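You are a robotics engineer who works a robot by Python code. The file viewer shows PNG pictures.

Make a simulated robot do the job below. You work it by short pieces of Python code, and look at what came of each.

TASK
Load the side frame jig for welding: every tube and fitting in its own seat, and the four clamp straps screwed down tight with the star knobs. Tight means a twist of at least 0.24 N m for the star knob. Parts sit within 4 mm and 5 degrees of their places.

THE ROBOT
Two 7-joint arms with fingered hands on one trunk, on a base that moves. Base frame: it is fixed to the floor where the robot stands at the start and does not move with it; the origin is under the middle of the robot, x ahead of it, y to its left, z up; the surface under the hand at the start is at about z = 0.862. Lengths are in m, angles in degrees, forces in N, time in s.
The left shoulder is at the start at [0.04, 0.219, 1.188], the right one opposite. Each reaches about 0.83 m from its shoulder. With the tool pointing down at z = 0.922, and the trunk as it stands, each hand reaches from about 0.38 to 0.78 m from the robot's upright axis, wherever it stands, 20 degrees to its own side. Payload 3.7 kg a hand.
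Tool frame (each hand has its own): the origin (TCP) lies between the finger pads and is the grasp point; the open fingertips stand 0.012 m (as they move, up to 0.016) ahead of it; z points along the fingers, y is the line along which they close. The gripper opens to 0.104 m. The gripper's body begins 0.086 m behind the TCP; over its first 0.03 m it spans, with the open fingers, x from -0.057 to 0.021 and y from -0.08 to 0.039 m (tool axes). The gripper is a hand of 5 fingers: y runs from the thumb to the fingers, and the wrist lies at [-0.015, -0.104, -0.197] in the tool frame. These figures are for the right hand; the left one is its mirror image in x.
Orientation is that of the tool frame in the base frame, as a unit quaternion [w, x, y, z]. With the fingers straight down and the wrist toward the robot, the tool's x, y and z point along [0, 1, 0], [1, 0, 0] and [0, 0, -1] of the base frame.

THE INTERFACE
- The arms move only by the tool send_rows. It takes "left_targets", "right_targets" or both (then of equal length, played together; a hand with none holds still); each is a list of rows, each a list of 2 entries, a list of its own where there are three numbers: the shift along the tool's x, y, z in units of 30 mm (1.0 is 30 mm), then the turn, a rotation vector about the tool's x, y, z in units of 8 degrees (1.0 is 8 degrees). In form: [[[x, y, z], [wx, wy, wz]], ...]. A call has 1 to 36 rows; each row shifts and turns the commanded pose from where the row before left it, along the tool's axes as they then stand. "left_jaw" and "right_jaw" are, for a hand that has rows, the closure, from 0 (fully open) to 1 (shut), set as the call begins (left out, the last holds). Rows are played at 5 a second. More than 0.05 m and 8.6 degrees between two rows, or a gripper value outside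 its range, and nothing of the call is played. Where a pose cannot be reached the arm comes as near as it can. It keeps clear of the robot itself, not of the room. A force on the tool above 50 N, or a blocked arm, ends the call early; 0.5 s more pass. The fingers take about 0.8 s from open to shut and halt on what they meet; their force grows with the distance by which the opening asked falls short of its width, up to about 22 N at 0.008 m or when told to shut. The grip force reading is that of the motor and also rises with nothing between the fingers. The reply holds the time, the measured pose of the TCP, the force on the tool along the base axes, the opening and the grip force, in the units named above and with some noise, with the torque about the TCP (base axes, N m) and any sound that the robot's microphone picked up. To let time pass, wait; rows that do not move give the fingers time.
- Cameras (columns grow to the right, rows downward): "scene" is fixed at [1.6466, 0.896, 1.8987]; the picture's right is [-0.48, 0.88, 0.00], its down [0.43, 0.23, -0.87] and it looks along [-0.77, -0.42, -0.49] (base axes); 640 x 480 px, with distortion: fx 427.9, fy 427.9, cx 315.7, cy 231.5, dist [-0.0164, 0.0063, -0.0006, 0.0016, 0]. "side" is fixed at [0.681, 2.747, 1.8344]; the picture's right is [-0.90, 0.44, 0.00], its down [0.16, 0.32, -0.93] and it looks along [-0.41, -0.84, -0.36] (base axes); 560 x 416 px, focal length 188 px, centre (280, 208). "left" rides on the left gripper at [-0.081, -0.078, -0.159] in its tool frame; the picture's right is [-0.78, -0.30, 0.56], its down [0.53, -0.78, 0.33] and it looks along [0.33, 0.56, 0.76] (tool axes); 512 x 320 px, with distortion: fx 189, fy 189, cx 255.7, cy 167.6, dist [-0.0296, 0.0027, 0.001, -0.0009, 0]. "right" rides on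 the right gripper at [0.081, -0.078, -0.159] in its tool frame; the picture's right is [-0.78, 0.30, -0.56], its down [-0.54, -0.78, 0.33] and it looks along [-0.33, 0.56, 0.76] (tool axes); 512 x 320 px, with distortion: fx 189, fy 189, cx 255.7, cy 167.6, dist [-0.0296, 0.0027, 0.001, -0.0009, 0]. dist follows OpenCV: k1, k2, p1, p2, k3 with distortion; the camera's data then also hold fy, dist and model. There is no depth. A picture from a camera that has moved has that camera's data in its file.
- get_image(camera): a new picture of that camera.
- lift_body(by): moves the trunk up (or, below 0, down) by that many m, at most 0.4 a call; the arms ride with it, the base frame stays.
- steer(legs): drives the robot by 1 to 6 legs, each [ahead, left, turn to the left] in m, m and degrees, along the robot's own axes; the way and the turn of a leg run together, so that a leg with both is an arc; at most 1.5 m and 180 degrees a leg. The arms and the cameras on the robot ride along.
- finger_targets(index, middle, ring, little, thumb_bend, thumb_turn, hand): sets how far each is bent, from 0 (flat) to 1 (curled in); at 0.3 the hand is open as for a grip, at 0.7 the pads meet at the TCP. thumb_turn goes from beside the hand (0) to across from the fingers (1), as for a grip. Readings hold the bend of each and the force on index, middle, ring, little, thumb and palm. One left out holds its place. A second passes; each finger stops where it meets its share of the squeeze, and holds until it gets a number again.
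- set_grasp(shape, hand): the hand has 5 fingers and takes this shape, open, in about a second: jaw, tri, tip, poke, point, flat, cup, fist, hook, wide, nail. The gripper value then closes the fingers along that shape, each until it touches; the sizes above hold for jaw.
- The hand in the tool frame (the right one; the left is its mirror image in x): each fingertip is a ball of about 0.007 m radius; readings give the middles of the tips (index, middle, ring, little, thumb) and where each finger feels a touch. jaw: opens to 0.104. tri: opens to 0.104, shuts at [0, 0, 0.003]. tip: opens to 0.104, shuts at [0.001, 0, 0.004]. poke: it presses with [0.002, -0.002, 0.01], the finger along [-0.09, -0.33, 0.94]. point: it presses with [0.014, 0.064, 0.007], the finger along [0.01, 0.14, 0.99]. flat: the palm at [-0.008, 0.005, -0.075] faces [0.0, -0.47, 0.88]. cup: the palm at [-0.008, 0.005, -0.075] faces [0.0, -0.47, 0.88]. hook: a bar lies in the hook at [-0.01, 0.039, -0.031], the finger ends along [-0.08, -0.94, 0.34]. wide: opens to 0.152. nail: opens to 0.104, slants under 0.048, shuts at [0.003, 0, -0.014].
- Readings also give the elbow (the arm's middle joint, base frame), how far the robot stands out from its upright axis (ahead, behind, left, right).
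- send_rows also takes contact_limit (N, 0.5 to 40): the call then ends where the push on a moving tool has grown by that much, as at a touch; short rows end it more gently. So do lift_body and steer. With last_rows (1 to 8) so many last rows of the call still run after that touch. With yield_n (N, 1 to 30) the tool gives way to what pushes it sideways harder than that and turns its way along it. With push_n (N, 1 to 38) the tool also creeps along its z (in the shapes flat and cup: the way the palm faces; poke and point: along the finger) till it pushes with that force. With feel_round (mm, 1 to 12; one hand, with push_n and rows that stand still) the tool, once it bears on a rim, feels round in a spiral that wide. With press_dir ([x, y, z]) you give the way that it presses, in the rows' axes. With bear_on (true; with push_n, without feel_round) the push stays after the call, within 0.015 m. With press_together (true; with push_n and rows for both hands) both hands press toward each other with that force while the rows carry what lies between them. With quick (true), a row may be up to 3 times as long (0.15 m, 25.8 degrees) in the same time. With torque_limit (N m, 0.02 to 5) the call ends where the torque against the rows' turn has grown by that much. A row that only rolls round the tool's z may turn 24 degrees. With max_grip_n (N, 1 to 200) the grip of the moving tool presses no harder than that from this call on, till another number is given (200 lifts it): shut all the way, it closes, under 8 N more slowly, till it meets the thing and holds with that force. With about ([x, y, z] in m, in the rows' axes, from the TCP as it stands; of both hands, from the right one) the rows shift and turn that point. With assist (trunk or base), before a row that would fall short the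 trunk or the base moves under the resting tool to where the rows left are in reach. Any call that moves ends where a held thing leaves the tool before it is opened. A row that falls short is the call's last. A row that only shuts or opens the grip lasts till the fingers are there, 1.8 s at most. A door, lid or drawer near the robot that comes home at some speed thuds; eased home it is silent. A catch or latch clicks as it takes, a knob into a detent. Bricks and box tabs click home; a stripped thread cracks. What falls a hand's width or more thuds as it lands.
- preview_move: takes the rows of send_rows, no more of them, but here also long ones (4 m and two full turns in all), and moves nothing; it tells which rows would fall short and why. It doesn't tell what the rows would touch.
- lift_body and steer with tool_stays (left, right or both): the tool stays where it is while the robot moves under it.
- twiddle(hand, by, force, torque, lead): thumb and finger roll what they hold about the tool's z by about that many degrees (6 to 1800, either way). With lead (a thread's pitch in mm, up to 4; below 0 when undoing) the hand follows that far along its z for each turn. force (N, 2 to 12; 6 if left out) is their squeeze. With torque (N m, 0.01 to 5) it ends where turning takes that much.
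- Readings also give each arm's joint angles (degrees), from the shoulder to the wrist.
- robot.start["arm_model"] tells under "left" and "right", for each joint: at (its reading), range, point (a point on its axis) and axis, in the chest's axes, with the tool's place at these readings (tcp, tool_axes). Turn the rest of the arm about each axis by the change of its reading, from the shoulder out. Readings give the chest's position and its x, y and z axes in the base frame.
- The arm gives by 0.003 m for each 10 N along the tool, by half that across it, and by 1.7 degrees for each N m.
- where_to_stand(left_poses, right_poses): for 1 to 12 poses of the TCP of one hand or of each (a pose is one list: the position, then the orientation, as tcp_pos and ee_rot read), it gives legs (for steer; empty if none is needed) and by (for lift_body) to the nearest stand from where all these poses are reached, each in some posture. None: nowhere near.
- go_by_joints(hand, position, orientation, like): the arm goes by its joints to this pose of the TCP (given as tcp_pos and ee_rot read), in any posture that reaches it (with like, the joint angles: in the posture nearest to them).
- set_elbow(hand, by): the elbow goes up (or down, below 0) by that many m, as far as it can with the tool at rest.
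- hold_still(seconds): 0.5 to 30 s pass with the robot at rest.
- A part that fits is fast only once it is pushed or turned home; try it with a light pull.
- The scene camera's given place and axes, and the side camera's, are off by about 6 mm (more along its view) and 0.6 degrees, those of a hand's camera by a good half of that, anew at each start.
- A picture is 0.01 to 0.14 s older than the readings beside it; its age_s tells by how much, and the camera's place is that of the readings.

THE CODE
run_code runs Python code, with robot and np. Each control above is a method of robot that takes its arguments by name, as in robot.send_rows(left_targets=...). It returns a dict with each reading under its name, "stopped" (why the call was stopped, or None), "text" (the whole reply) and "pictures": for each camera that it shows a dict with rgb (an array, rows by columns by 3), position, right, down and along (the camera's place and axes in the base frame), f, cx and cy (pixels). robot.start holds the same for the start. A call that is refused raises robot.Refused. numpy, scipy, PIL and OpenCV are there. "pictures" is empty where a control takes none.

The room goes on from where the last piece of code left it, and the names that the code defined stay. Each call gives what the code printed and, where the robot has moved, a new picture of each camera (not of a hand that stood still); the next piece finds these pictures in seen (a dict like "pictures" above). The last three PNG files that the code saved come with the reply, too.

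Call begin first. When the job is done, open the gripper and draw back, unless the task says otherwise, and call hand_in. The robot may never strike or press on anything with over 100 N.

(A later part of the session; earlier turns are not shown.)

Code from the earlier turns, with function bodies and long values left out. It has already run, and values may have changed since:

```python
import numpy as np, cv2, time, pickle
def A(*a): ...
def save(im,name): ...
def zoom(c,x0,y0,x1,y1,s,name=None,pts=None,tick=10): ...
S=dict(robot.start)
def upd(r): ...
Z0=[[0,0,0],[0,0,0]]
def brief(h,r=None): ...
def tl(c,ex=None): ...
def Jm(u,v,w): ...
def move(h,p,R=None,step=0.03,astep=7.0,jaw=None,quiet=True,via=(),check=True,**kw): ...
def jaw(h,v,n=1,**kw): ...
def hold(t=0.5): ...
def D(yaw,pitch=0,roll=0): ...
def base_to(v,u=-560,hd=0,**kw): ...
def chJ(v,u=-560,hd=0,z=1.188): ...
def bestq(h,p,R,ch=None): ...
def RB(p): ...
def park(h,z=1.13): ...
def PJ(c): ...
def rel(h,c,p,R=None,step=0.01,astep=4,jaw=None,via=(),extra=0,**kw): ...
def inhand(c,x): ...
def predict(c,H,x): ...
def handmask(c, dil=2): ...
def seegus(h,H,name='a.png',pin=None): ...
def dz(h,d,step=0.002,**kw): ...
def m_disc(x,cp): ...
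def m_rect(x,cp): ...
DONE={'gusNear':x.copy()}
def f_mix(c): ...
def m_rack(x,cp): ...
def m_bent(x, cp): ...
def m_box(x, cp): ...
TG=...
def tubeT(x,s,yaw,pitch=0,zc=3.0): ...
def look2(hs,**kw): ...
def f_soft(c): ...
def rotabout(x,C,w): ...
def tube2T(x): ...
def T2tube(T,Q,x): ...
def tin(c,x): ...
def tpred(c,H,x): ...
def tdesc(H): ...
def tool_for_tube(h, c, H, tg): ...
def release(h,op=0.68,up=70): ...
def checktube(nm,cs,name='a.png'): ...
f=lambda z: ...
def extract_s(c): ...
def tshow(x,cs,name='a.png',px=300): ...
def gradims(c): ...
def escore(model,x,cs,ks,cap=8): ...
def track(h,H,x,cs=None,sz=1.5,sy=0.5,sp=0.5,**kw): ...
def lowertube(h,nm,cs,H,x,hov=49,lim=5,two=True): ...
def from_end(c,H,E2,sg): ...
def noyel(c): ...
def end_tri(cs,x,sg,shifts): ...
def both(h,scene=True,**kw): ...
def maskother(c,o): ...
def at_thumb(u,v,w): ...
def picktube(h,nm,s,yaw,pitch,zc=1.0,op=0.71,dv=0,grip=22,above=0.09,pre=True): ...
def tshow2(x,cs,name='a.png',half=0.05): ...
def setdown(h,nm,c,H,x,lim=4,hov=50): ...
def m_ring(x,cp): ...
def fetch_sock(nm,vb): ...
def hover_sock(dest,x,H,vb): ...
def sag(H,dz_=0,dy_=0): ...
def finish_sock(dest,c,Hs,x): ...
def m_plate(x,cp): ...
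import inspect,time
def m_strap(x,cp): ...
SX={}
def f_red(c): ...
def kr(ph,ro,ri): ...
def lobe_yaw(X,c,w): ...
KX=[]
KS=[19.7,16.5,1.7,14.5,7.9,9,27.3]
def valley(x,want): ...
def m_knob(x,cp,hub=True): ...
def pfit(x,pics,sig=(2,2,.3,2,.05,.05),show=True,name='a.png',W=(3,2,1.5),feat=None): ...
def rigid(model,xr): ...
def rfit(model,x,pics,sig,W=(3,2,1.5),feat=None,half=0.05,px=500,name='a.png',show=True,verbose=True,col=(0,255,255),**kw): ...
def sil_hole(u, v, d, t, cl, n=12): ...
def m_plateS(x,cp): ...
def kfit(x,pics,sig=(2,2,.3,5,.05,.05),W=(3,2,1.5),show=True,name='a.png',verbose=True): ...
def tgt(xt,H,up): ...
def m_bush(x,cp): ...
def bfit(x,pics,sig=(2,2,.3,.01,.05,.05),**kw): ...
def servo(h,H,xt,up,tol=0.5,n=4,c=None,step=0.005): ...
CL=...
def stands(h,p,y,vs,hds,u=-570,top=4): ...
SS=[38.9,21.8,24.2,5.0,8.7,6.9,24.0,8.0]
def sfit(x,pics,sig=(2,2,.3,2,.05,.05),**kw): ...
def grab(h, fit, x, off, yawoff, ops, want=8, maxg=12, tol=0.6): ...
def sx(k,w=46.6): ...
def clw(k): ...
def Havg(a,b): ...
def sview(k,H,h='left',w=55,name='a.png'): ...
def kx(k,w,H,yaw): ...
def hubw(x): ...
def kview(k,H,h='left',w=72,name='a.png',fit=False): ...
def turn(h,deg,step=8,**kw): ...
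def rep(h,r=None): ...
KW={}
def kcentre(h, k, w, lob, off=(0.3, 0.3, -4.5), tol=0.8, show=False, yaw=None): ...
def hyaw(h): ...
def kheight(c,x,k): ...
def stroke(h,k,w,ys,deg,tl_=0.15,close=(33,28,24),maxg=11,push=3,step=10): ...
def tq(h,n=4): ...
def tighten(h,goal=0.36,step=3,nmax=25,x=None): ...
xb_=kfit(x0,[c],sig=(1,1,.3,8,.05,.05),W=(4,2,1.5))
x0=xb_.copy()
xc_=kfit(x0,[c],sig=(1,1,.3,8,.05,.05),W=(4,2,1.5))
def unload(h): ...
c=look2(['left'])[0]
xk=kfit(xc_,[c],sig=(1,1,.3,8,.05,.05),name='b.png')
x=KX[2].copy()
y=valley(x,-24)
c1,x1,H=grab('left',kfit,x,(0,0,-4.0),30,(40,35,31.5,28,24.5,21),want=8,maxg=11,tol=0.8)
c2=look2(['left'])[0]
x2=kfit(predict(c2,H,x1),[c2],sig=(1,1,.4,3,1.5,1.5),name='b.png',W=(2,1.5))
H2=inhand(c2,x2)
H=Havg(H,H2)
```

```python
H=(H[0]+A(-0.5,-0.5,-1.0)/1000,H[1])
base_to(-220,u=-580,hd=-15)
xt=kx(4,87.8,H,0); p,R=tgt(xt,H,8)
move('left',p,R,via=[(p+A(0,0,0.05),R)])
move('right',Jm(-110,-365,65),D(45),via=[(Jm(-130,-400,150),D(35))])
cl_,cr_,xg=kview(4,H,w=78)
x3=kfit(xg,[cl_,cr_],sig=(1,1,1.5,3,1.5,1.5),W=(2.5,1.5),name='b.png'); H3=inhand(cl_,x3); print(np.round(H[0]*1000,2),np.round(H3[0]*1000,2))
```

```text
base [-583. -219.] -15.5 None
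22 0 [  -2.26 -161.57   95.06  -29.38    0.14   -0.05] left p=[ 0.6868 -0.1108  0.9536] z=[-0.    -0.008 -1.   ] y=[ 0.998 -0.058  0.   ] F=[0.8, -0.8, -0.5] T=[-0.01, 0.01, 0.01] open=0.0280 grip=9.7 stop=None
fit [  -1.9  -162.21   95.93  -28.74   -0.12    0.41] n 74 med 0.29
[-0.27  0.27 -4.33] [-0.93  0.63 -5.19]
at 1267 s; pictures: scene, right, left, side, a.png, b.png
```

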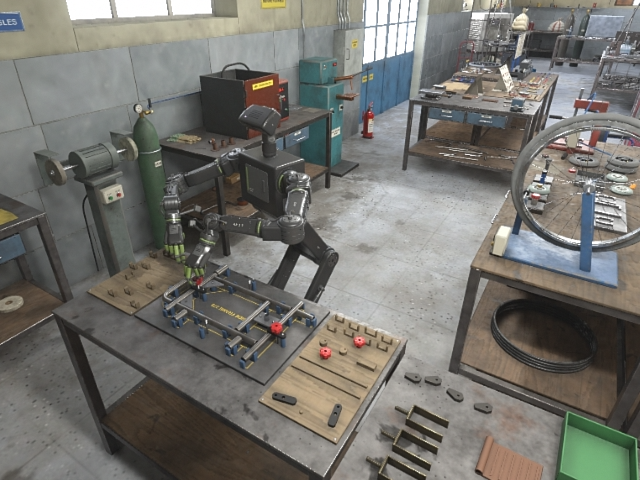

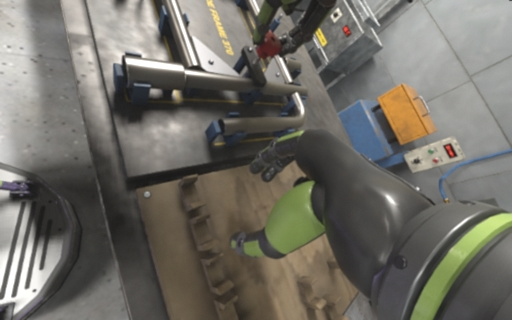

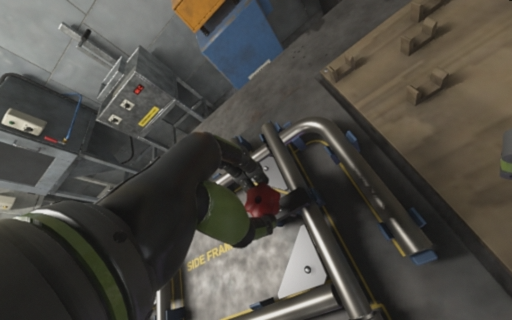

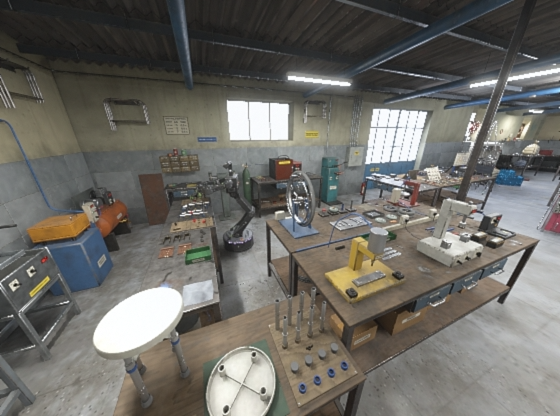

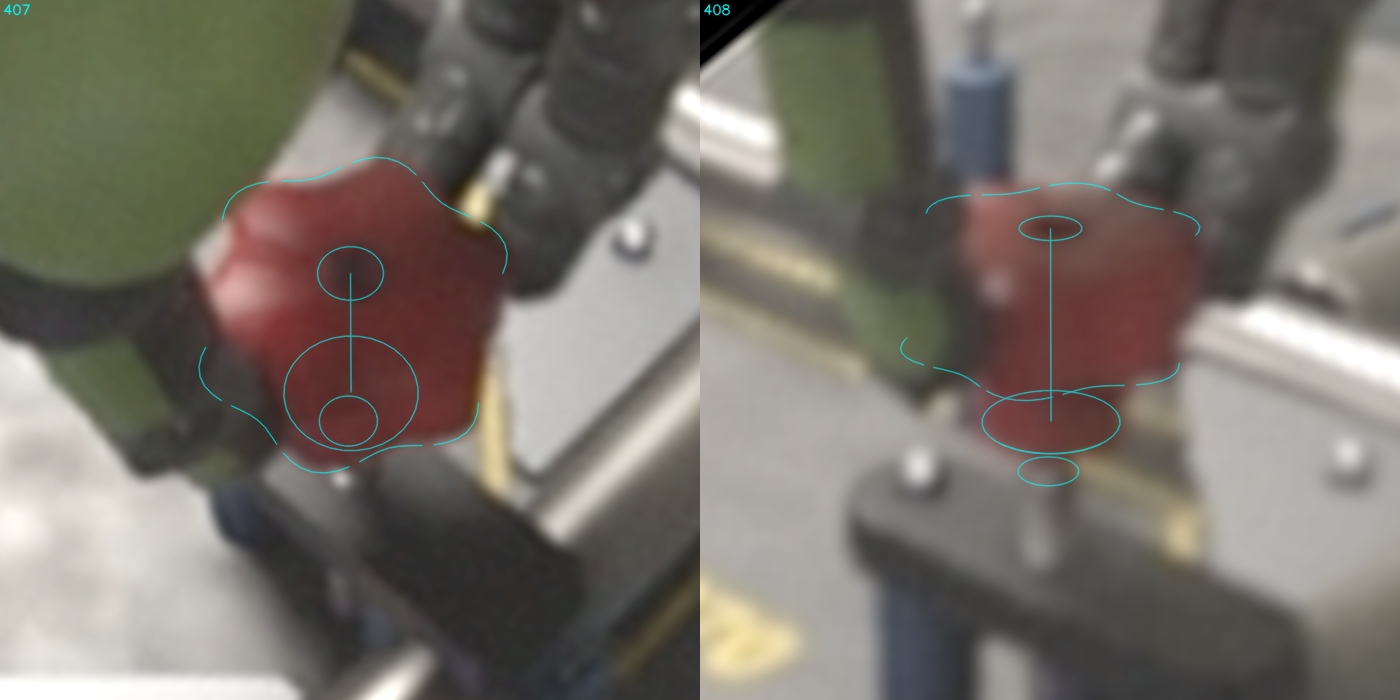

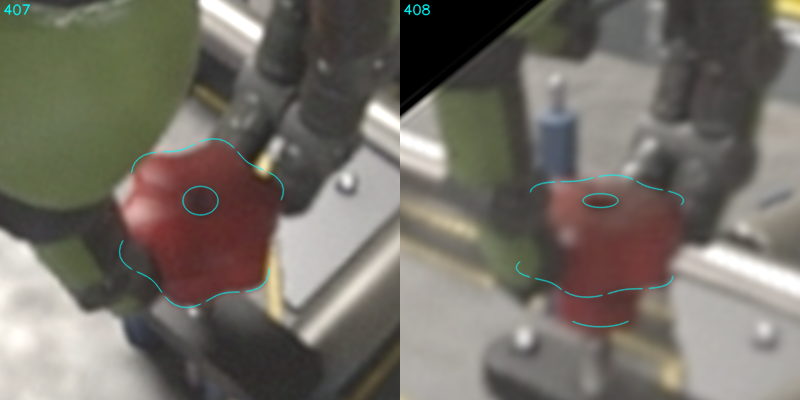

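```python
H=((H[0]*2+H3[0])/3+A(0,0.0002,0),H[1]); xt=kx(4,87.8,H,0)
move('right',Jm(-130,-400,160),D(30)); park('right')
def kstart(h,k,H,xt,deg=108):
    c=servo(h,H,xt,2.5,tol=0.45,n=5)
    p,R=tgt(xt,H,-10); r=rel(h,c,p,R,step=0.001,contact_limit=2.5)
    c=look2([h])[0]; xg=predict(c,H,xt); print(np.round(xg[:6],2)); x4=kfit(xg,[c],sig=(1,1,.3,3,1.5,1.5),W=(2,1.5),name='b.png')
    if xg[2]>82.5 or not r['stopped']: print('not down'); return False
    r=turn(h,deg,push_n=3,torque_limit=0.15); rep(h,r)
    c=look2([h])[0]; xg=predict(c,H,xt); print(c['nl'],np.round(xg[:6],2)); x4=kfit(xg,[c],sig=(1,1,.3,3,1.5,1.5),W=(2,1.5))
    return True
ok=kstart('left',4,H,xt)
```

```text
23 [  -2.17 -163.02   95.71  -29.36    0.07    0.03]
23 [  -2.76 -161.22   89.9   -29.35    0.05   -0.  ]
STOP stopped in row 11 (left hand): the force on the tool changed by as much as was asked; the commanded pose now lies on the row's line, as far along as the tool got
[  -1.68 -161.46   81.15  -29.48    0.14    0.09]
fit [  -1.93 -161.76   81.1   -29.52    0.1    -0.55] n 53 med 0.24
t 1280 [  -2.1 -159.7   76.9] yaw -108.1 F [0.9, -1.6, 3.7] T [0.01, -0.03, 0.04] op 0.029 ff [5.9, 5.6, 10.5] None []
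42 [  -2.33 -161.23   81.18 -137.48    0.26    0.7 ]
fit [  -2.45 -161.49   81.16 -137.28   -0.16    0.84] n 44 med 0.23
at 1280 s; pictures: scene, right, left, side, b.png, a.png
```

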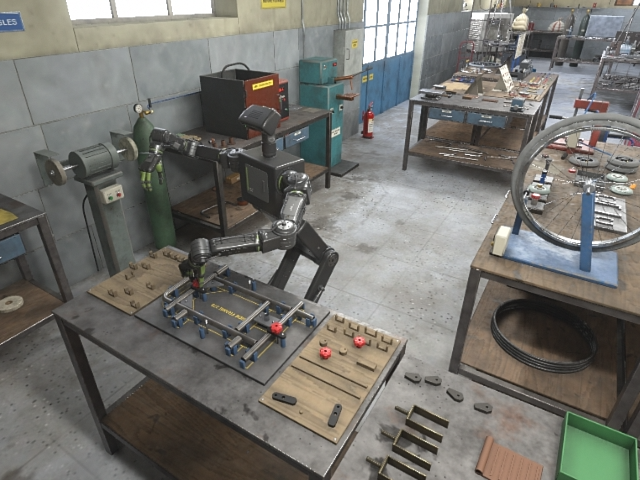

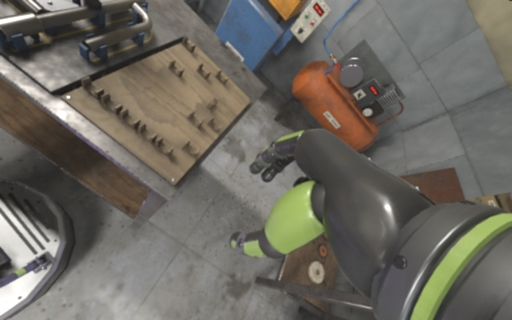

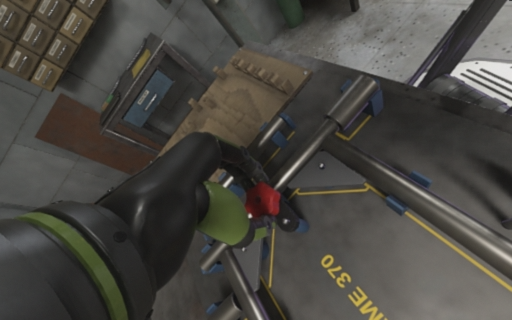

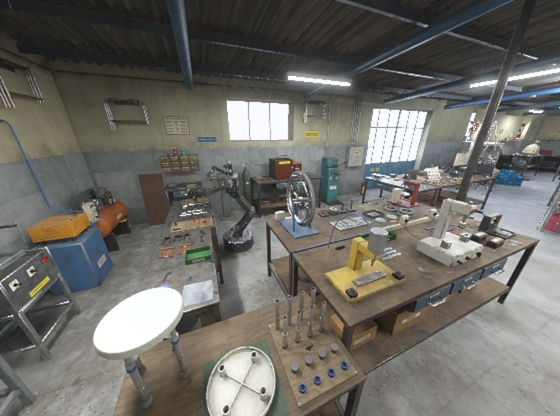

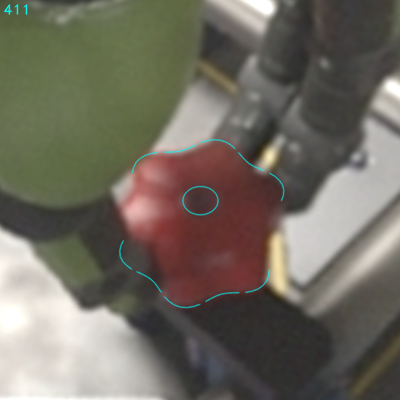

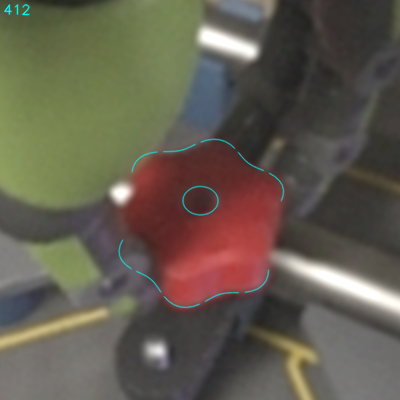

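```python
def rundown(h,k,w,ys,deg=180,nmax=9):
    for i in range(nmax):
        slow=w<76.6
        r=stroke(h,k,w,ys,deg,tl_=0.12 if slow else 0.15,step=6 if slow else 10,maxg=14 if slow else 11,close=(33,27,22) if slow else (33,28,24),push=2.5)
        w=(2*w+KW.get(k,w))/3-1.25*deg/360
        if r['stopped']: return w,True
    return w,False
w,done=rundown('left',4,80.3,66,nmax=5); print(w,done)
```

```text
nl 0 knob [  -1.5 -160.9   80.3   40.2] err [-1.2 -0.2 -1.7] dyaw -1.9
  nl 17 knob [  -2.3 -160.6   80.3   40. ] err [0.1 0.9 0.7] dyaw -0.0
  nl 18 knob [  -2.4 -160.7   80.3   40.2] err [-0.1 -0.1 -0.2] dyaw 0.1
  height 81.05 (assumed 80.30)
t 1291 [  -2.1 -160.1   75.6] yaw 70.2 F [-1.7, -2.6, 0.5] T [0.0, 0.02, 0.03] op 0.0301 ff [3.7, 3.7, 10.4]  []
t 1295 [  -1.7 -160.    75.2] yaw -109.8 F [-2.4, -2.4, 3.5] T [-0.04, 0.04, 0.05] op 0.0296 ff [6.4, 5.9, 9.4] None []
  nl 29 knob [  -2.1 -161.6   79.9   39.6] err [-0.8 -2.  -2.9] dyaw -0.2
  nl 25 knob [  -1.6 -161.5   79.9   39.3] err [ 0.4 -0.  -0.5] dyaw -0.6
  height 78.76 (assumed 79.92)
t 1306 [  -1.3 -162.9   75.7] yaw 69.9 F [-0.1, -2.4, 0.1] T [-0.05, -0.01, 0.0] op 0.03 ff [4.8, 3.6, 10.0]  []
t 1310 [  -3.4 -160.8   74.7] yaw -110.1 F [-3.6, 0.6, 2.6] T [-0.01, 0.04, 0.03] op 0.0303 ff [5.9, 4.2, 9.4] None []
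  nl 23 knob [  -2.6 -161.    78.9   40.7] err [ 1.   1.4 -1. ] dyaw 0.9
  nl 0 knob [  -2.1 -160.8   78.9   40.3] err [ 0.1 -0.7 -1. ] dyaw -0.5
t 1320 [  -1.8 -160.4   73. ] yaw 70.9 F [-0.9, 1.0, -0.2] T [-0.03, 0.02, 0.05] op 0.0295 ff [5.4, 4.1, 10.5]  []
t 1324 [  -3.6 -161.7   72.2] yaw -109.4 F [-2.6, -1.2, 3.4] T [-0.05, 0.02, 0.03] op 0.0287 ff [6.8, 5.2, 9.6] None []
  nl 21 knob [  -2.  -160.7   78.2   40.1] err [-0.  -0.1 -1.3] dyaw -0.5
  nl 19 knob [  -2.5 -160.9   78.2   40.1] err [ 0.3 -0.1 -0.3] dyaw 0.1
  height 78.85 (assumed 78.24)
t 1334 [  -2.1 -161.2   74.5] yaw 70.0 F [-0.4, 0.3, 0.4] T [-0.03, 0.01, 0.01] op 0.0283 ff [4.3, 5.8, 10.5]  []
t 1338 [  -2.  -161.3   73.4] yaw -110.1 F [-4.8, 0.7, 2.2] T [-0.02, 0.06, 0.03] op 0.0292 ff [5.3, 6.5, 10.4] None []
  nl 17 knob [  -2.1 -160.9   77.8   41.1] err [-0.3  0.5 -2. ] dyaw 0.9
  nl 17 knob [  -2.3 -160.6   77.8   41.7] err [1.  0.1 0.6] dyaw 0.6
  nl 0 knob [  -1.6 -160.6   77.8   41.4] err [ 0.2 -0.3 -0.5] dyaw -0.2
t 1349 [  -0.6 -160.3   72.9] yaw 71.6 F [0.7, 0.2, 0.8] T [0.0, 0.0, -0.02] op 0.0302 ff [4.7, 5.6, 10.0]  []
t 1353 [  -3.5 -160.9   72. ] yaw -108.5 F [-3.2, -0.7, 3.3] T [0.0, 0.06, 0.01] op 0.0305 ff [5.6, 6.1, 10.4] None []
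77.532488800505 False
at 1353 s; pictures: scene, left, side
```

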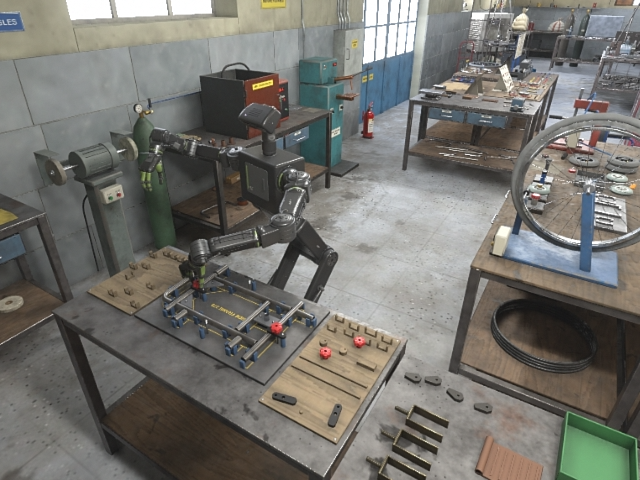

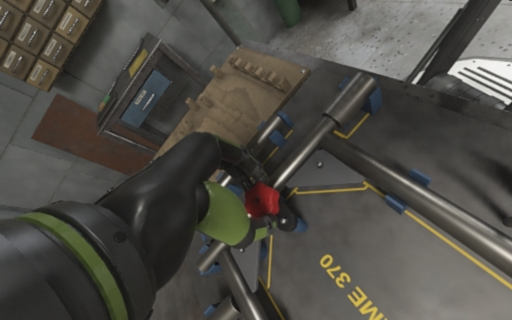

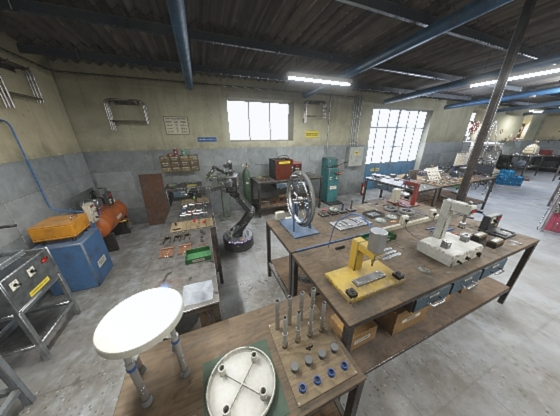

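```python
KW.pop(4,None)
w,done=rundown('left',4,77.2,66,nmax=5); print(w,done)
print(np.round(tq('left'),2))
```

```text
nl 0 knob [  -2.4 -160.7   77.2   42.7] err [ 0.3  0.3 -1.9] dyaw 1.1
  nl 18 knob [  -2.1 -160.8   77.2   42.2] err [-0.9 -0.9 -0.3] dyaw -0.5
  nl 26 knob [  -1.7 -161.3   77.2   41.9] err [-0.1 -0.3 -0.6] dyaw -0.4
  height 76.57 (assumed 77.20)
t 1366 [  -0.3 -160.9   73.3] yaw 72.4 F [0.4, 0.7, 1.3] T [0.08, 0.0, 0.03] op 0.0281 ff [5.9, 5.1, 10.4]  []
t 1370 [  -2.6 -162.    71.7] yaw -107.7 F [-2.6, -0.4, 2.4] T [0.0, 0.0, 0.04] op 0.028 ff [6.4, 5.4, 10.3] None []
  nl 19 knob [  -2.7 -161.    76.4   44.5] err [ 0.8  1.2 -0.4] dyaw 2.0
  nl 0 knob [  -2.4 -159.9   76.4   44.5] err [ 0.2 -0.3 -0.6] dyaw 0.2
t 1379 [  -2.  -159.8   71.1] yaw 74.3 F [-0.5, -2.2, 0.0] T [0.02, 0.01, 0.01] op 0.0297 ff [5.7, 6.1, 13.3]  []
t 1385 [  -3.5 -161.3   70.4] yaw -105.6 F [-2.3, -2.5, 2.3] T [-0.05, 0.02, 0.02] op 0.028 ff [6.9, 8.1, 12.1] None []
  nl 0 knob [  -1.8 -160.7   75.8   43.3] err [-0.4 -1.1 -2.9] dyaw -0.9
  nl 0 knob [  -1.5 -161.    75.8   43.9] err [0.2 0.1 0.7] dyaw 0.4
t 1395 [  -1.7 -161.6   72. ] yaw 73.4 F [-0.4, -0.5, 0.4] T [0.06, -0.02, -0.01] op 0.0284 ff [6.2, 6.5, 13.2]  []
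t 1401 [  -2.6 -161.6   72.3] yaw -50.6 F [-3.9, -1.6, 1.2] T [0.0, 0.01, 0.14] op 0.0282 ff [5.3, 7.4, 14.2] stopped in row 22 (left hand): the torque grew by the amount asked; the commanded pose is now the measured one []
75.43647623595622 True
[ 0.   -0.04  0.19 -3.35 -1.6   1.55]
at 1402 s; pictures: scene, left, side
```

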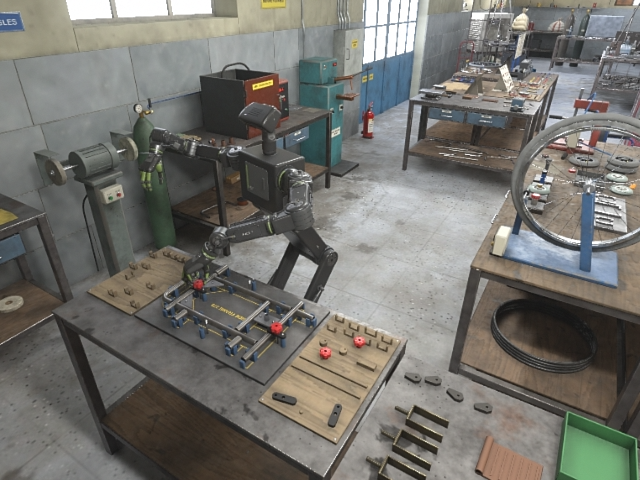

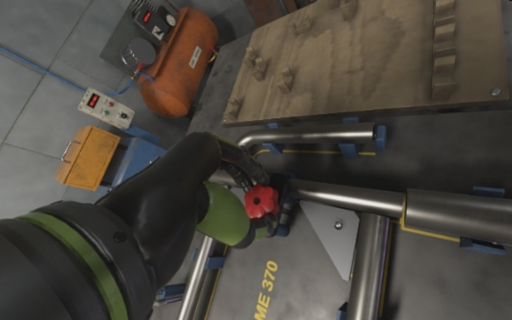

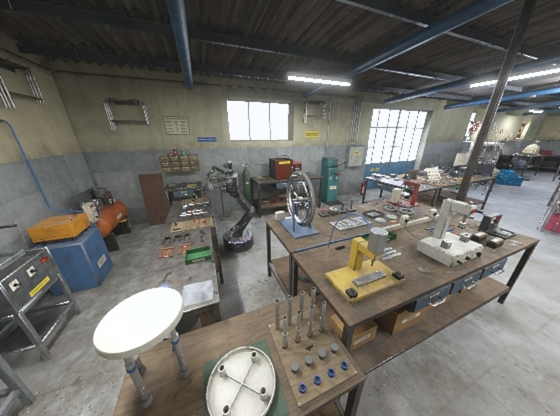

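```python
def finish(h,k,goal=0.35):
    jaw(h,1.0,3,max_grip_n=22)
    c=look2([h])[0]; x0=np.array([*CL[k]['stud'],75.5,hyaw(h)-24,0,0,*KS]); xa=kfit(x0,[c],sig=(1.5,1.5,.3,8,.05,.05),W=(4,2,1.5),show=False); y0=hyaw(h)
    log=tighten(h,goal=goal,nmax=20); t=tq(h,6); print('held',np.round(t,3))
    c=look2([h])[0]; x0=xa.copy(); x0[3]=hyaw(h)-18; xb=kfit(x0,[c],sig=(1,1,.3,8,.05,.05),W=(4,2,1.5),name='b.png'); print('hand',hyaw(h)-y0,'knob',xb[3]-xa[3])
    return t,xb
t,xb=finish('left',4)
if t[2]>0.32:
    unload('left'); c=look2(['left'])[0]; xk=kfit(xb,[c],sig=(1,1,.3,8,.05,.05)); DONE['knob4']=xk
```

```text
fit [  -1.64 -161.73   75.56  -70.86    0.     -0.  ] n 47 med 0.17
yaw -53.4 Tz 0.163 [ 0.04  0.04  0.16 -5.8   0.2   1.5 ] [7.7, 10.8, 22.5] 0.0266  []
yaw -56.4 Tz 0.203 [-0.01 -0.04  0.2  -4.8  -0.07  1.77] [8.4, 11.1, 22.5] 0.0266  []
yaw -59.4 Tz 0.197 [ 0.02 -0.01  0.2  -5.57  1.2   1.57] [8.4, 11.0, 22.7] 0.0267  []
yaw -62.4 Tz 0.207 [ 0.04  0.    0.21 -5.6   0.97  1.33] [8.3, 11.3, 22.6] 0.0267  []
yaw -65.5 Tz 0.203 [ 0.01 -0.    0.2  -7.63 -0.23  1.1 ] [9.9, 11.1, 22.9] 0.0267  []
yaw -68.3 Tz 0.233 [ 0.04  0.    0.23 -7.27 -0.17  1.6 ] [10.4, 11.6, 23.1] 0.0274  []
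yaw -71.6 Tz 0.233 [ 0.04  0.02  0.23 -7.3   0.73  2.37] [10.2, 12.8, 23.9] 0.0269  []
yaw -74.3 Tz 0.273 [ 0.02  0.01  0.27 -6.7   0.1   1.7 ] [10.1, 13.0, 23.4] 0.0269  []
yaw -77.3 Tz 0.283 [ 0.01  0.02  0.28 -6.37  0.47  2.2 ] [9.8, 12.7, 23.1] 0.0269  []
yaw -80.4 Tz 0.297 [ 0.01  0.03  0.3  -6.8   2.67  2.47] [9.0, 12.1, 24.0] 0.0267  []
yaw -83.3 Tz 0.290 [ 0.06  0.    0.29 -7.53  2.13  2.47] [9.0, 12.2, 23.8] 0.0267  []
yaw -86.3 Tz 0.310 [ 0.03  0.    0.31 -5.97  0.73  1.43] [9.0, 13.1, 22.9] 0.0267  []
yaw -89.4 Tz 0.337 [ 0.03 -0.    0.34 -7.1   3.23  1.43] [7.4, 12.0, 23.9] 0.0266  []
yaw -92.2 Tz 0.347 [ 0.02 -0.    0.35 -6.7   1.97  3.97] [6.7, 13.0, 23.3] 0.0267  []
yaw -95.2 Tz 0.407 [ 0.02 -0.01  0.41 -7.3   3.77  3.73] [6.8, 12.8, 23.8] 0.0267  []
held [ 0.038  0.003  0.357 -7.1    3.55   3.4  ]
fit [  -1.8  -161.98   75.61 -111.22    0.     -0.  ] n 48 med 0.18
hand -44.60234281826773 knob -40.36264832393441
[-0.01 -0.01  0.05 -8.07  2.73  2.23]
zero [ 0.004 -0.008  0.006  0.02   0.04  -0.02 ]
fit [  -2.04 -161.88   75.72 -110.45    0.     -0.  ] n 108 med 0.24
at 1437 s; pictures: scene, left, side, b.png, a.png
```

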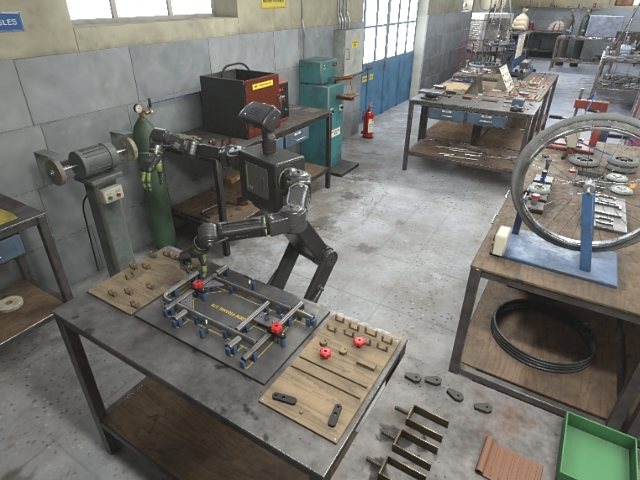

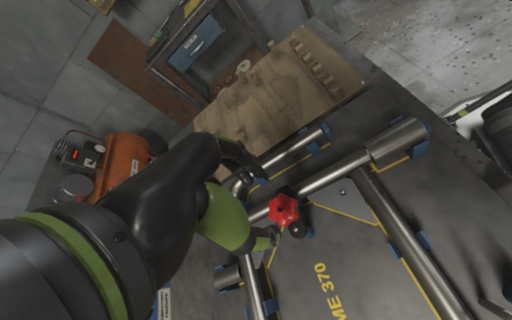

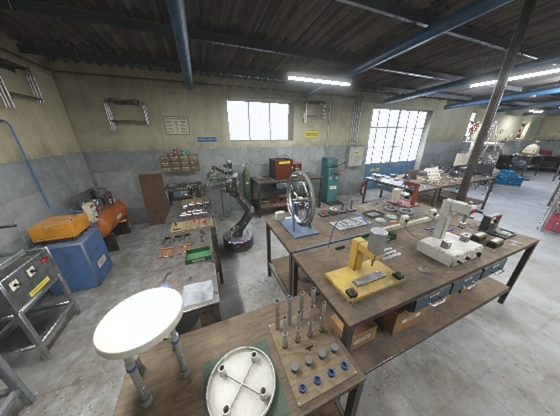

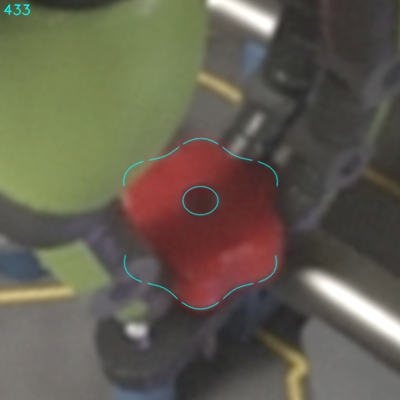

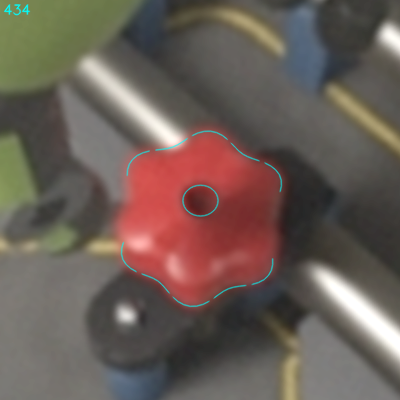

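```python
move('left',Jm(-10,-150,160),D(-20),via=[(Jm(-2,-160,150),D(-80))])
for nm,h,p,y,vs,hds in [('C3','left',(126,0,60),90,(-400,-330,-260),(-20,-35)),('D','left',(183,537,9),10,(240,320),(-15,-25)),('C','left',(213,382,9),13,(150,),(-15,-25)),('C1','left',(-130,-19,48),0,(-150,),(0,))]:
    print(nm,h,y,stands(h,p,y,vs,hds,top=3))
```

```text
C3 left 90 [(31, -400, -20, [93, 50, -116, 44, 73, -84, 108]), (28, -400, -35, [100, 78, -119, 62, 66, -87, 112]), (27, -330, -20, [95, 44, -120, 49, 76, -88, 116])]
D left 10 [(63, 320, -25, [72, 60, -84, 67, 55, -52, 56]), (60, 240, -25, [72, 66, -87, 62, 64, -45, 44]), (51, 320, -15, [79, 41, -95, 53, 62, -48, 51])]
C left 13 [(52, 150, -25, [61, 52, -59, 54, 47, -57, 44]), (33, 150, -15, [79, 34, -93, 35, 68, -46, 41])]
C1 left 0 [(18, -150, 0, [57, 43, -70, 126, 33, -90, 73])]
at 1440 s; pictures: scene, left, side
```

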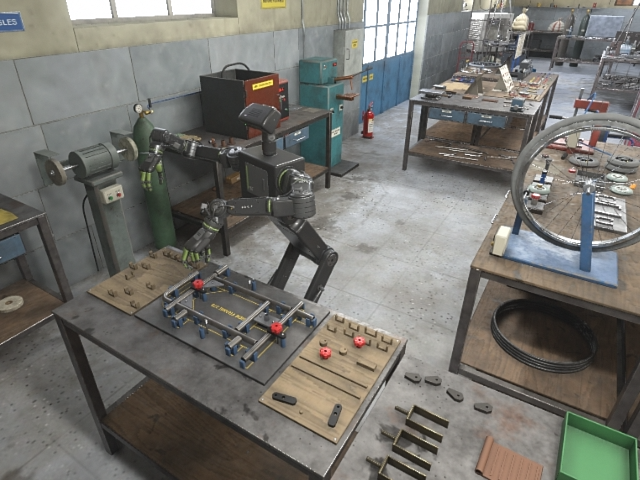

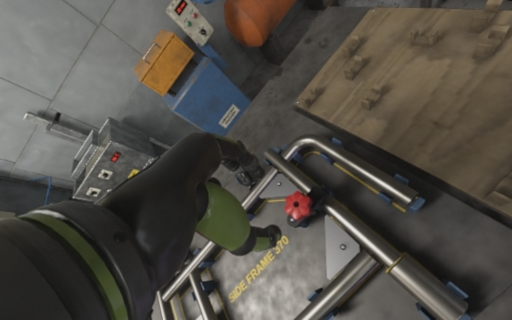

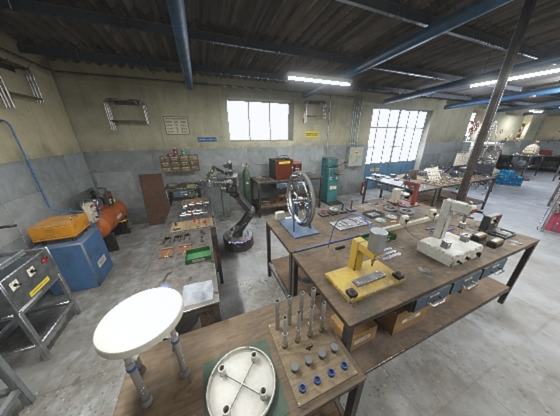

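```python
base_to(165,u=-574,hd=-22)
x=SX['C'].copy(); x[6:]=SS; x[2]=6.5
move('left',Jm(x[0],x[1],55),D(x[3]-90),jaw=1-40/104,via=[(Jm(120,300,150),D(0)),(Jm(x[0],x[1],110),D(13))])
print(S['left_joint angles'])
h='left'; off=(1.5,0.3,3.5)
c=look2([h])[0]; x1=sfit(x,[c],show=False); R=D(x1[3]-90)
r=rel(h,c,Jm(*x1[:3])-R@A(*off)/1000,R,step=0.008,contact_limit=3)
c1=look2([h])[0]; x1=sfit(x1,[c1],name='b.png'); H=inhand(c1,x1); e=H[0]*1000-A(*off); print('err',np.round(e,1),np.round(PJ(c1),1))
P,R=tl(c1); r=rel(h,c1,P+R@e/1000,R,step=0.002,contact_limit=3)
r=dz(h,-5,0.001,contact_limit=2); rep(h,r)
c1=look2([h])[0]; x1=sfit(x1,[c1]); H=inhand(c1,x1); print(np.round(H[0]*1000,1),np.round(PJ(c1),1),S['left_touch'],np.round(c1['tips'][[0,1,4]]*1000,1).tolist())
```

```text
base [-567.  173.] -21.5 None
[91.5, 47.4, -111.4, 53.8, 72.6, -48.0, 54.3]
fit [212.32 382.57   6.41 102.49  -0.    -0.  ] n 94 med 0.28
fit [212.54 383.08   6.32 102.73  -0.     0.  ] n 74 med 0.32
err [ 0.9 -0.1  1. ] [212.8 380.7  10.8  -0.1  -0.   12.8]
t 1452 [213.2 381.4  10.1] yaw 12.8 F [-0.4, 0.1, 1.2] T [0.02, -0.03, 0.03] op 0.0392 ff [0.4, 0.1, 0.0] stopped in row 3 (left hand): the force on the tool changed by as much as was asked; the commanded pose now lies on the row's line, as far along as the tool got []
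fit [213.03 383.37   6.27 102.72  -0.     0.  ] n 63 med 0.24
[1.6 0.6 3.3] [212.8 381.6   9.6  -0.1  -0.   12.8] [None, [0.0122, 0.0262, 0.0126], None, None, None] [[-8.7, 26.9, 3.5], [8.6, 27.0, 3.9], [-0.1, -28.5, 3.1]]
at 1453 s; pictures: scene, right, left, side, b.png, a.png
```

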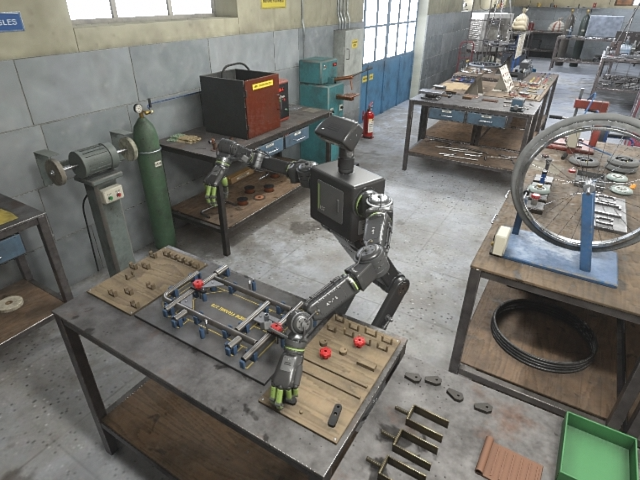

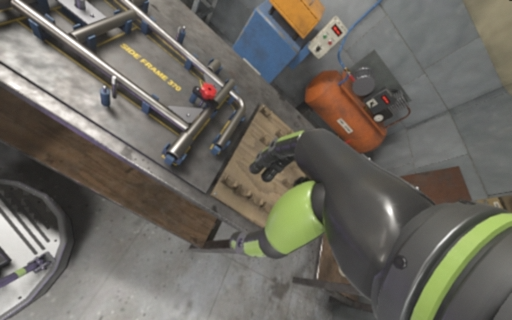

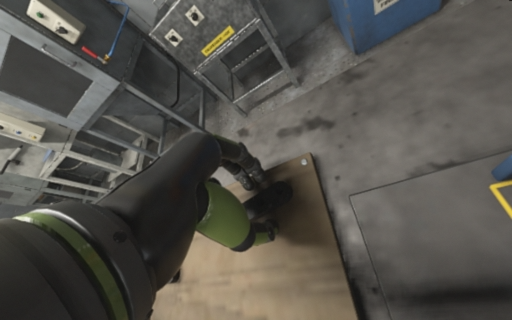

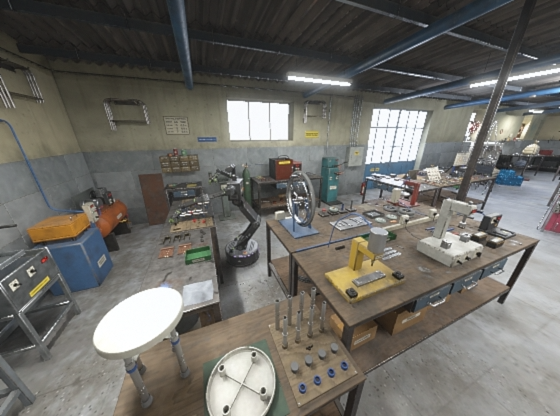

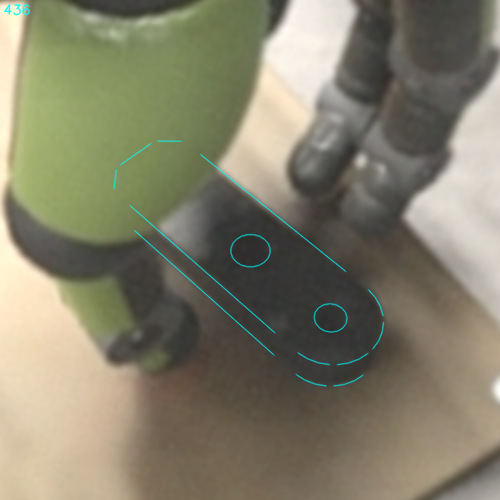

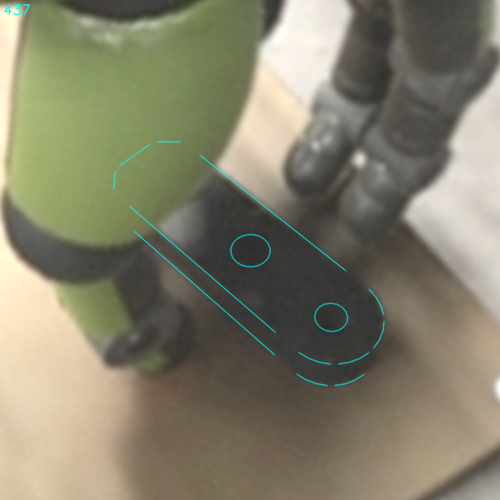

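```python
jaw(h,1-28/104,3,max_grip_n=13); print(S['left_finger forces'],S['left_touch'])
r=upd(robot.send_rows(left_targets=[Z0]*5,push_n=4)); rep(h,r); print(S['left_touch'])
for op in (21,16,11):
    r=upd(robot.send_rows(left_targets=[Z0]*4,left_jaw=1-op/104,push_n=4,max_grip_n=13)); rep(h,r); print(S['left_touch'])
c1=look2([h])[0]; x1=sfit(x1,[c1]); H=inhand(c1,x1); print(np.round(H[0]*1000,1),np.round(PJ(c1),1),np.round(c1['tips'][[0,1,4]]*1000,1).tolist())
```

```text
[0.1, 0.1, 0.0, 0.0, 0.7, 0.0] [None, None, None, None, [-0.0034, -0.0271, 0.0123]]
t 1455 [213.  381.8  10.3] yaw 12.7 F [-1.3, 0.6, 5.2] T [-0.05, 0.16, -0.04] op 0.0281 ff [0.1, 0.0, 4.9] None []
[None, None, None, None, [-0.0024, -0.0258, 0.0121]]
t 1457 [213.4 380.8   8.8] yaw 12.9 F [0.5, 0.7, 3.7] T [-0.02, -0.05, 0.01] op 0.0226 ff [4.8, 2.3, 4.6] None []
[[-0.0088, 0.0157, 0.0083], [0.0085, 0.0123, 0.0024], None, None, [-0.001, -0.0099, 0.0031]]
t 1458 [213.4 380.4   8.6] yaw 12.9 F [0.1, 0.7, 3.9] T [-0.01, -0.06, -0.02] op 0.0219 ff [7.8, 5.0, 11.0] None []
[[-0.0091, 0.0146, 0.006], [0.0084, 0.0115, 0.0032], None, None, [0.0, -0.0097, 0.0031]]
t 1459 [213.4 380.5   8.6] yaw 12.9 F [1.2, 0.3, 3.9] T [-0.04, -0.07, 0.02] op 0.0219 ff [7.7, 5.0, 10.9] None []
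[[-0.0096, 0.0151, 0.0059], [0.0084, 0.012, 0.0029], None, None, [-0.0003, -0.0105, 0.0029]]
fit [215.51 383.81   6.28 103.9   -0.     0.  ] n 28 med 0.28
[1.9 3.1 2.4] [212.9 381.3   8.7  -0.1  -0.3  12.9] [[-8.3, 18.3, 2.6], [8.5, 16.5, 3.2], [-0.4, -14.4, 2.1]]
at 1459 s; pictures: scene, left, side, a.png
```

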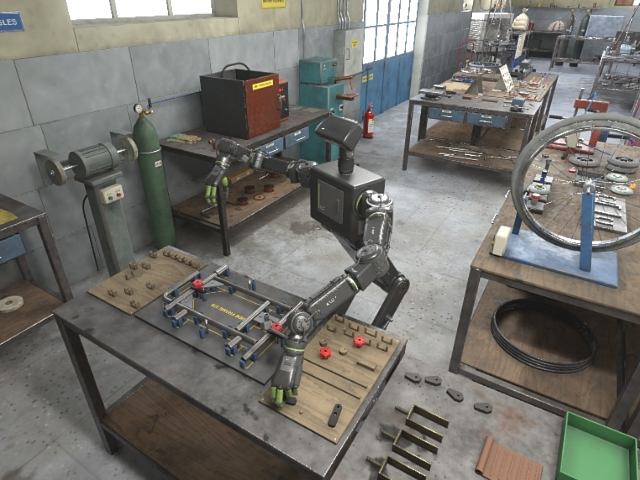

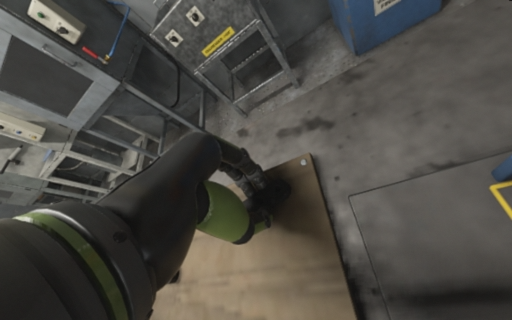

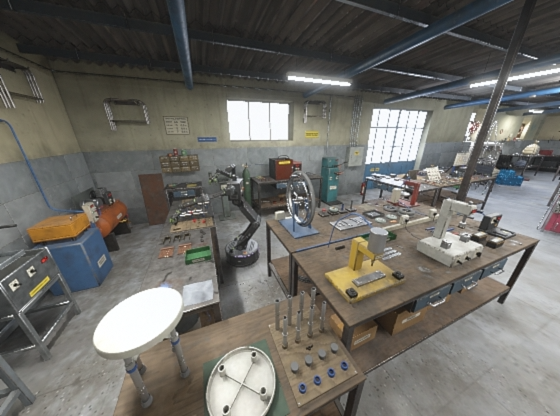

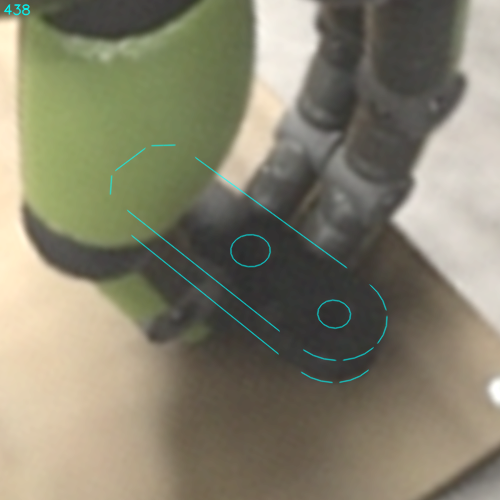

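```python
r=dz(h,12,0.002); rep(h,r); print(S['left_touch'])
ca=look2([h])[0]
hold(8); rep(h); print(S['left_touch'])
r=dz(h,35,0.006)
cb=look2([h])[0]; print(S['left_touch'],np.round(cb['tips'][[0,1,4]]*1000,1).tolist())
x2=sfit(predict(cb,H,x1),[cb],sig=(1.5,1.5,.5,3,2,2),name='a.png',W=(3,2,1.5),feat=f_soft,px=600); H2=inhand(cb,x2); print(np.round(H2[0]*1000,2))
save(np.hstack([zoom(q,230,160,320,240,6) for q in (c1,ca,cb)]),'b.png')
```

```text
t 1461 [212.7 381.4  19.4] yaw 12.8 F [-0.5, 1.2, -0.9] T [0.01, 0.03, -0.03] op 0.0218 ff [5.1, 4.9, 9.8] None []
[[-0.0081, 0.0126, 0.0035], [0.0084, 0.0119, 0.0027], None, None, [-0.0003, -0.0092, 0.0025]]
t 1469 [213.1 381.6  17.6] yaw 12.8 F [0.1, 0.5, -1.2] T [0.02, 0.01, 0.0] op 0.0198 ff [5.2, 4.3, 9.6]  []
[[-0.008, 0.0127, 0.0032], [0.0089, 0.0125, 0.0039], None, None, [0.0001, -0.0086, 0.0013]]
[[-0.0077, 0.0123, 0.0029], [0.009, 0.0125, 0.0039], None, None, [0.0001, -0.0085, 0.0016]] [[-8.0, 17.5, 2.4], [9.2, 17.0, 3.9], [0.6, -14.7, 1.8]]
fit [215.31 385.1   50.92 102.5    0.71   1.41] n 53 med 0.51
[2.82 3.59 2.34]
at 1471 s; pictures: scene, left, side, a.png, b.png
```

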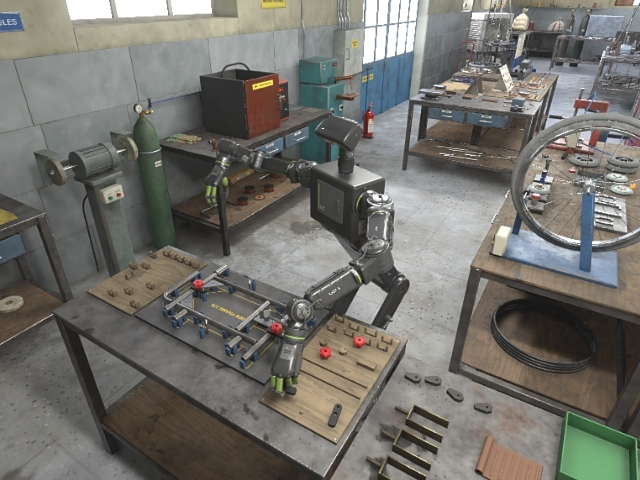

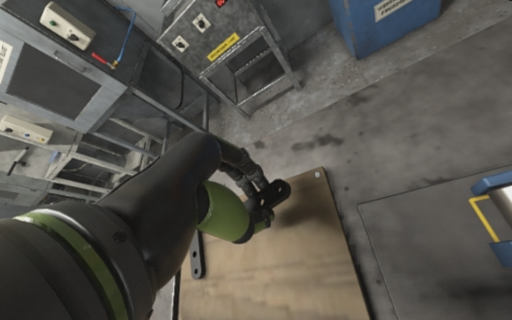

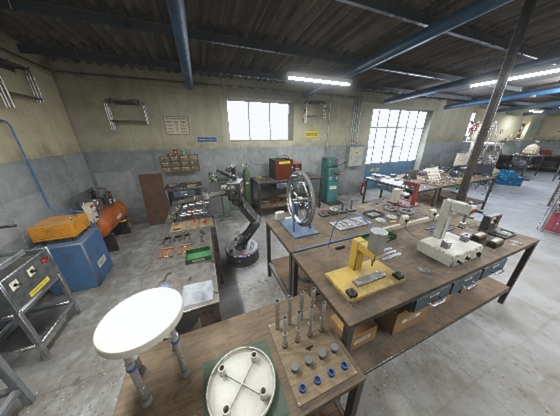

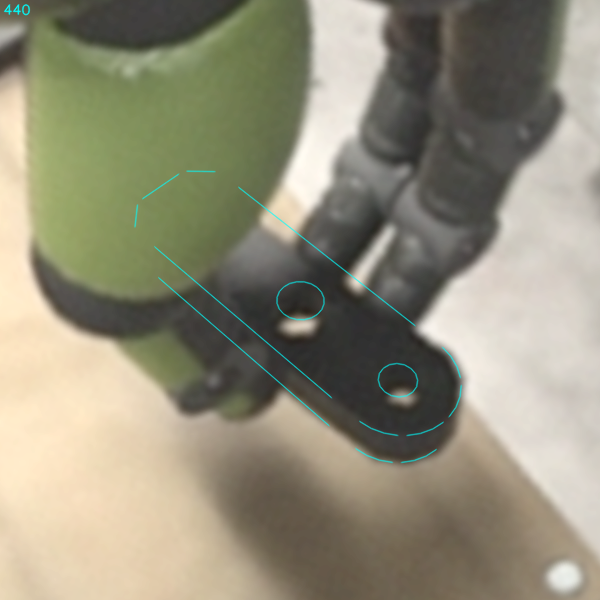

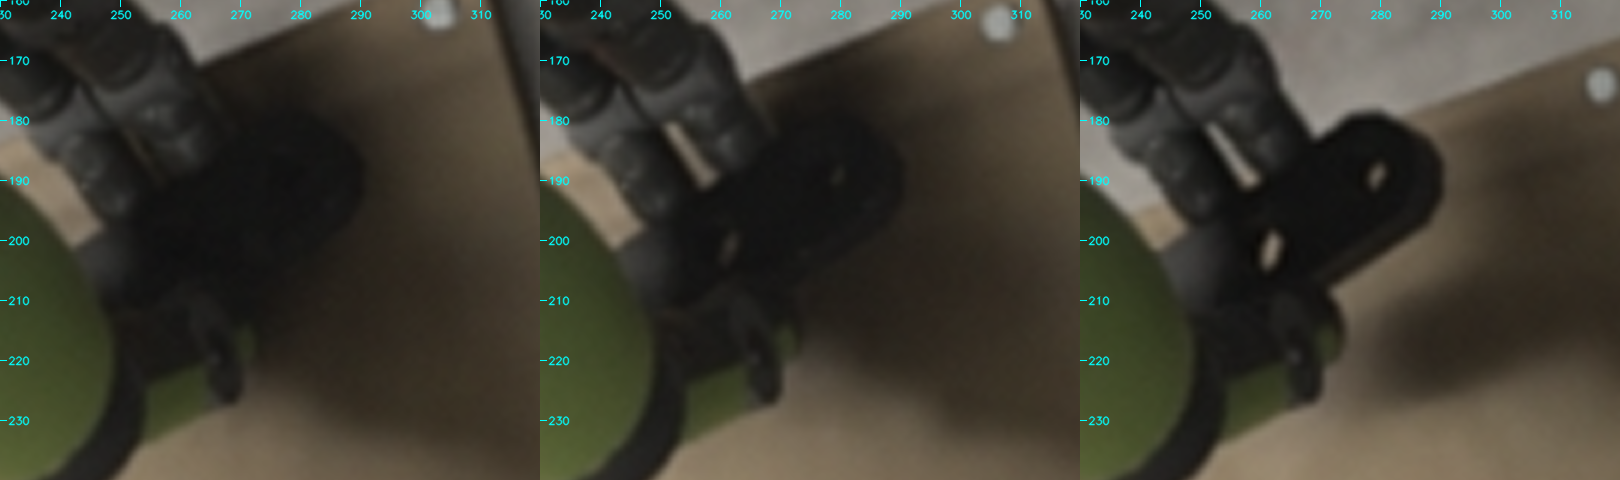

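```python
H=H2
xr=np.array([63,366,14.9,180,0,0,*SS]); p,R=tgt(xr,H,14)
move(h,p,R,via=[(Jm(140,370,50),D(50)),(p+A(0,0,0.012),R)],step=0.02)
print(S['left_joint angles'],S['left_touch'])
c=look2([h])[0]; x2=sfit(predict(c,H,x1),[c],sig=(1.5,1.5,.5,3,2,2),name='b.png',W=(3,2,1.5),feat=f_soft,px=600)
r=dz(h,-18,0.002,contact_limit=2); rep(h,r)
c=look2([h])[0]; x2=sfit(predict(c,H,x1),[c],sig=(1.5,1.5,.5,3,2,2),name='a.png',W=(3,2,1.5),feat=f_soft,px=600)
```

```text
[90.0, 42.0, -110.3, 71.5, 72.2, -100.9, 142.4] [[-0.0075, 0.0119, 0.0025], [0.0092, 0.0118, 0.0042], None, None, [0.0013, -0.0098, 0.0026]]
fit [  63.61  366.14   27.62 -179.37    0.47   -0.32] n 62 med 0.51
t 1477 [ 66.6 361.   16.9] yaw 90.2 F [0.0, -0.1, 0.3] T [-0.02, 0.01, -0.03] op 0.0214 ff [5.1, 6.2, 11.3] stopped in row 9 (left hand): the force on the tool changed by as much as was asked; the commanded pose now lies on the row's line, as far along as the tool got []
fit [ 64.33 362.86  14.25 183.68   0.74  -0.14] n 59 med 0.47
at 1478 s; pictures: scene, left, side, b.png, a.png
```

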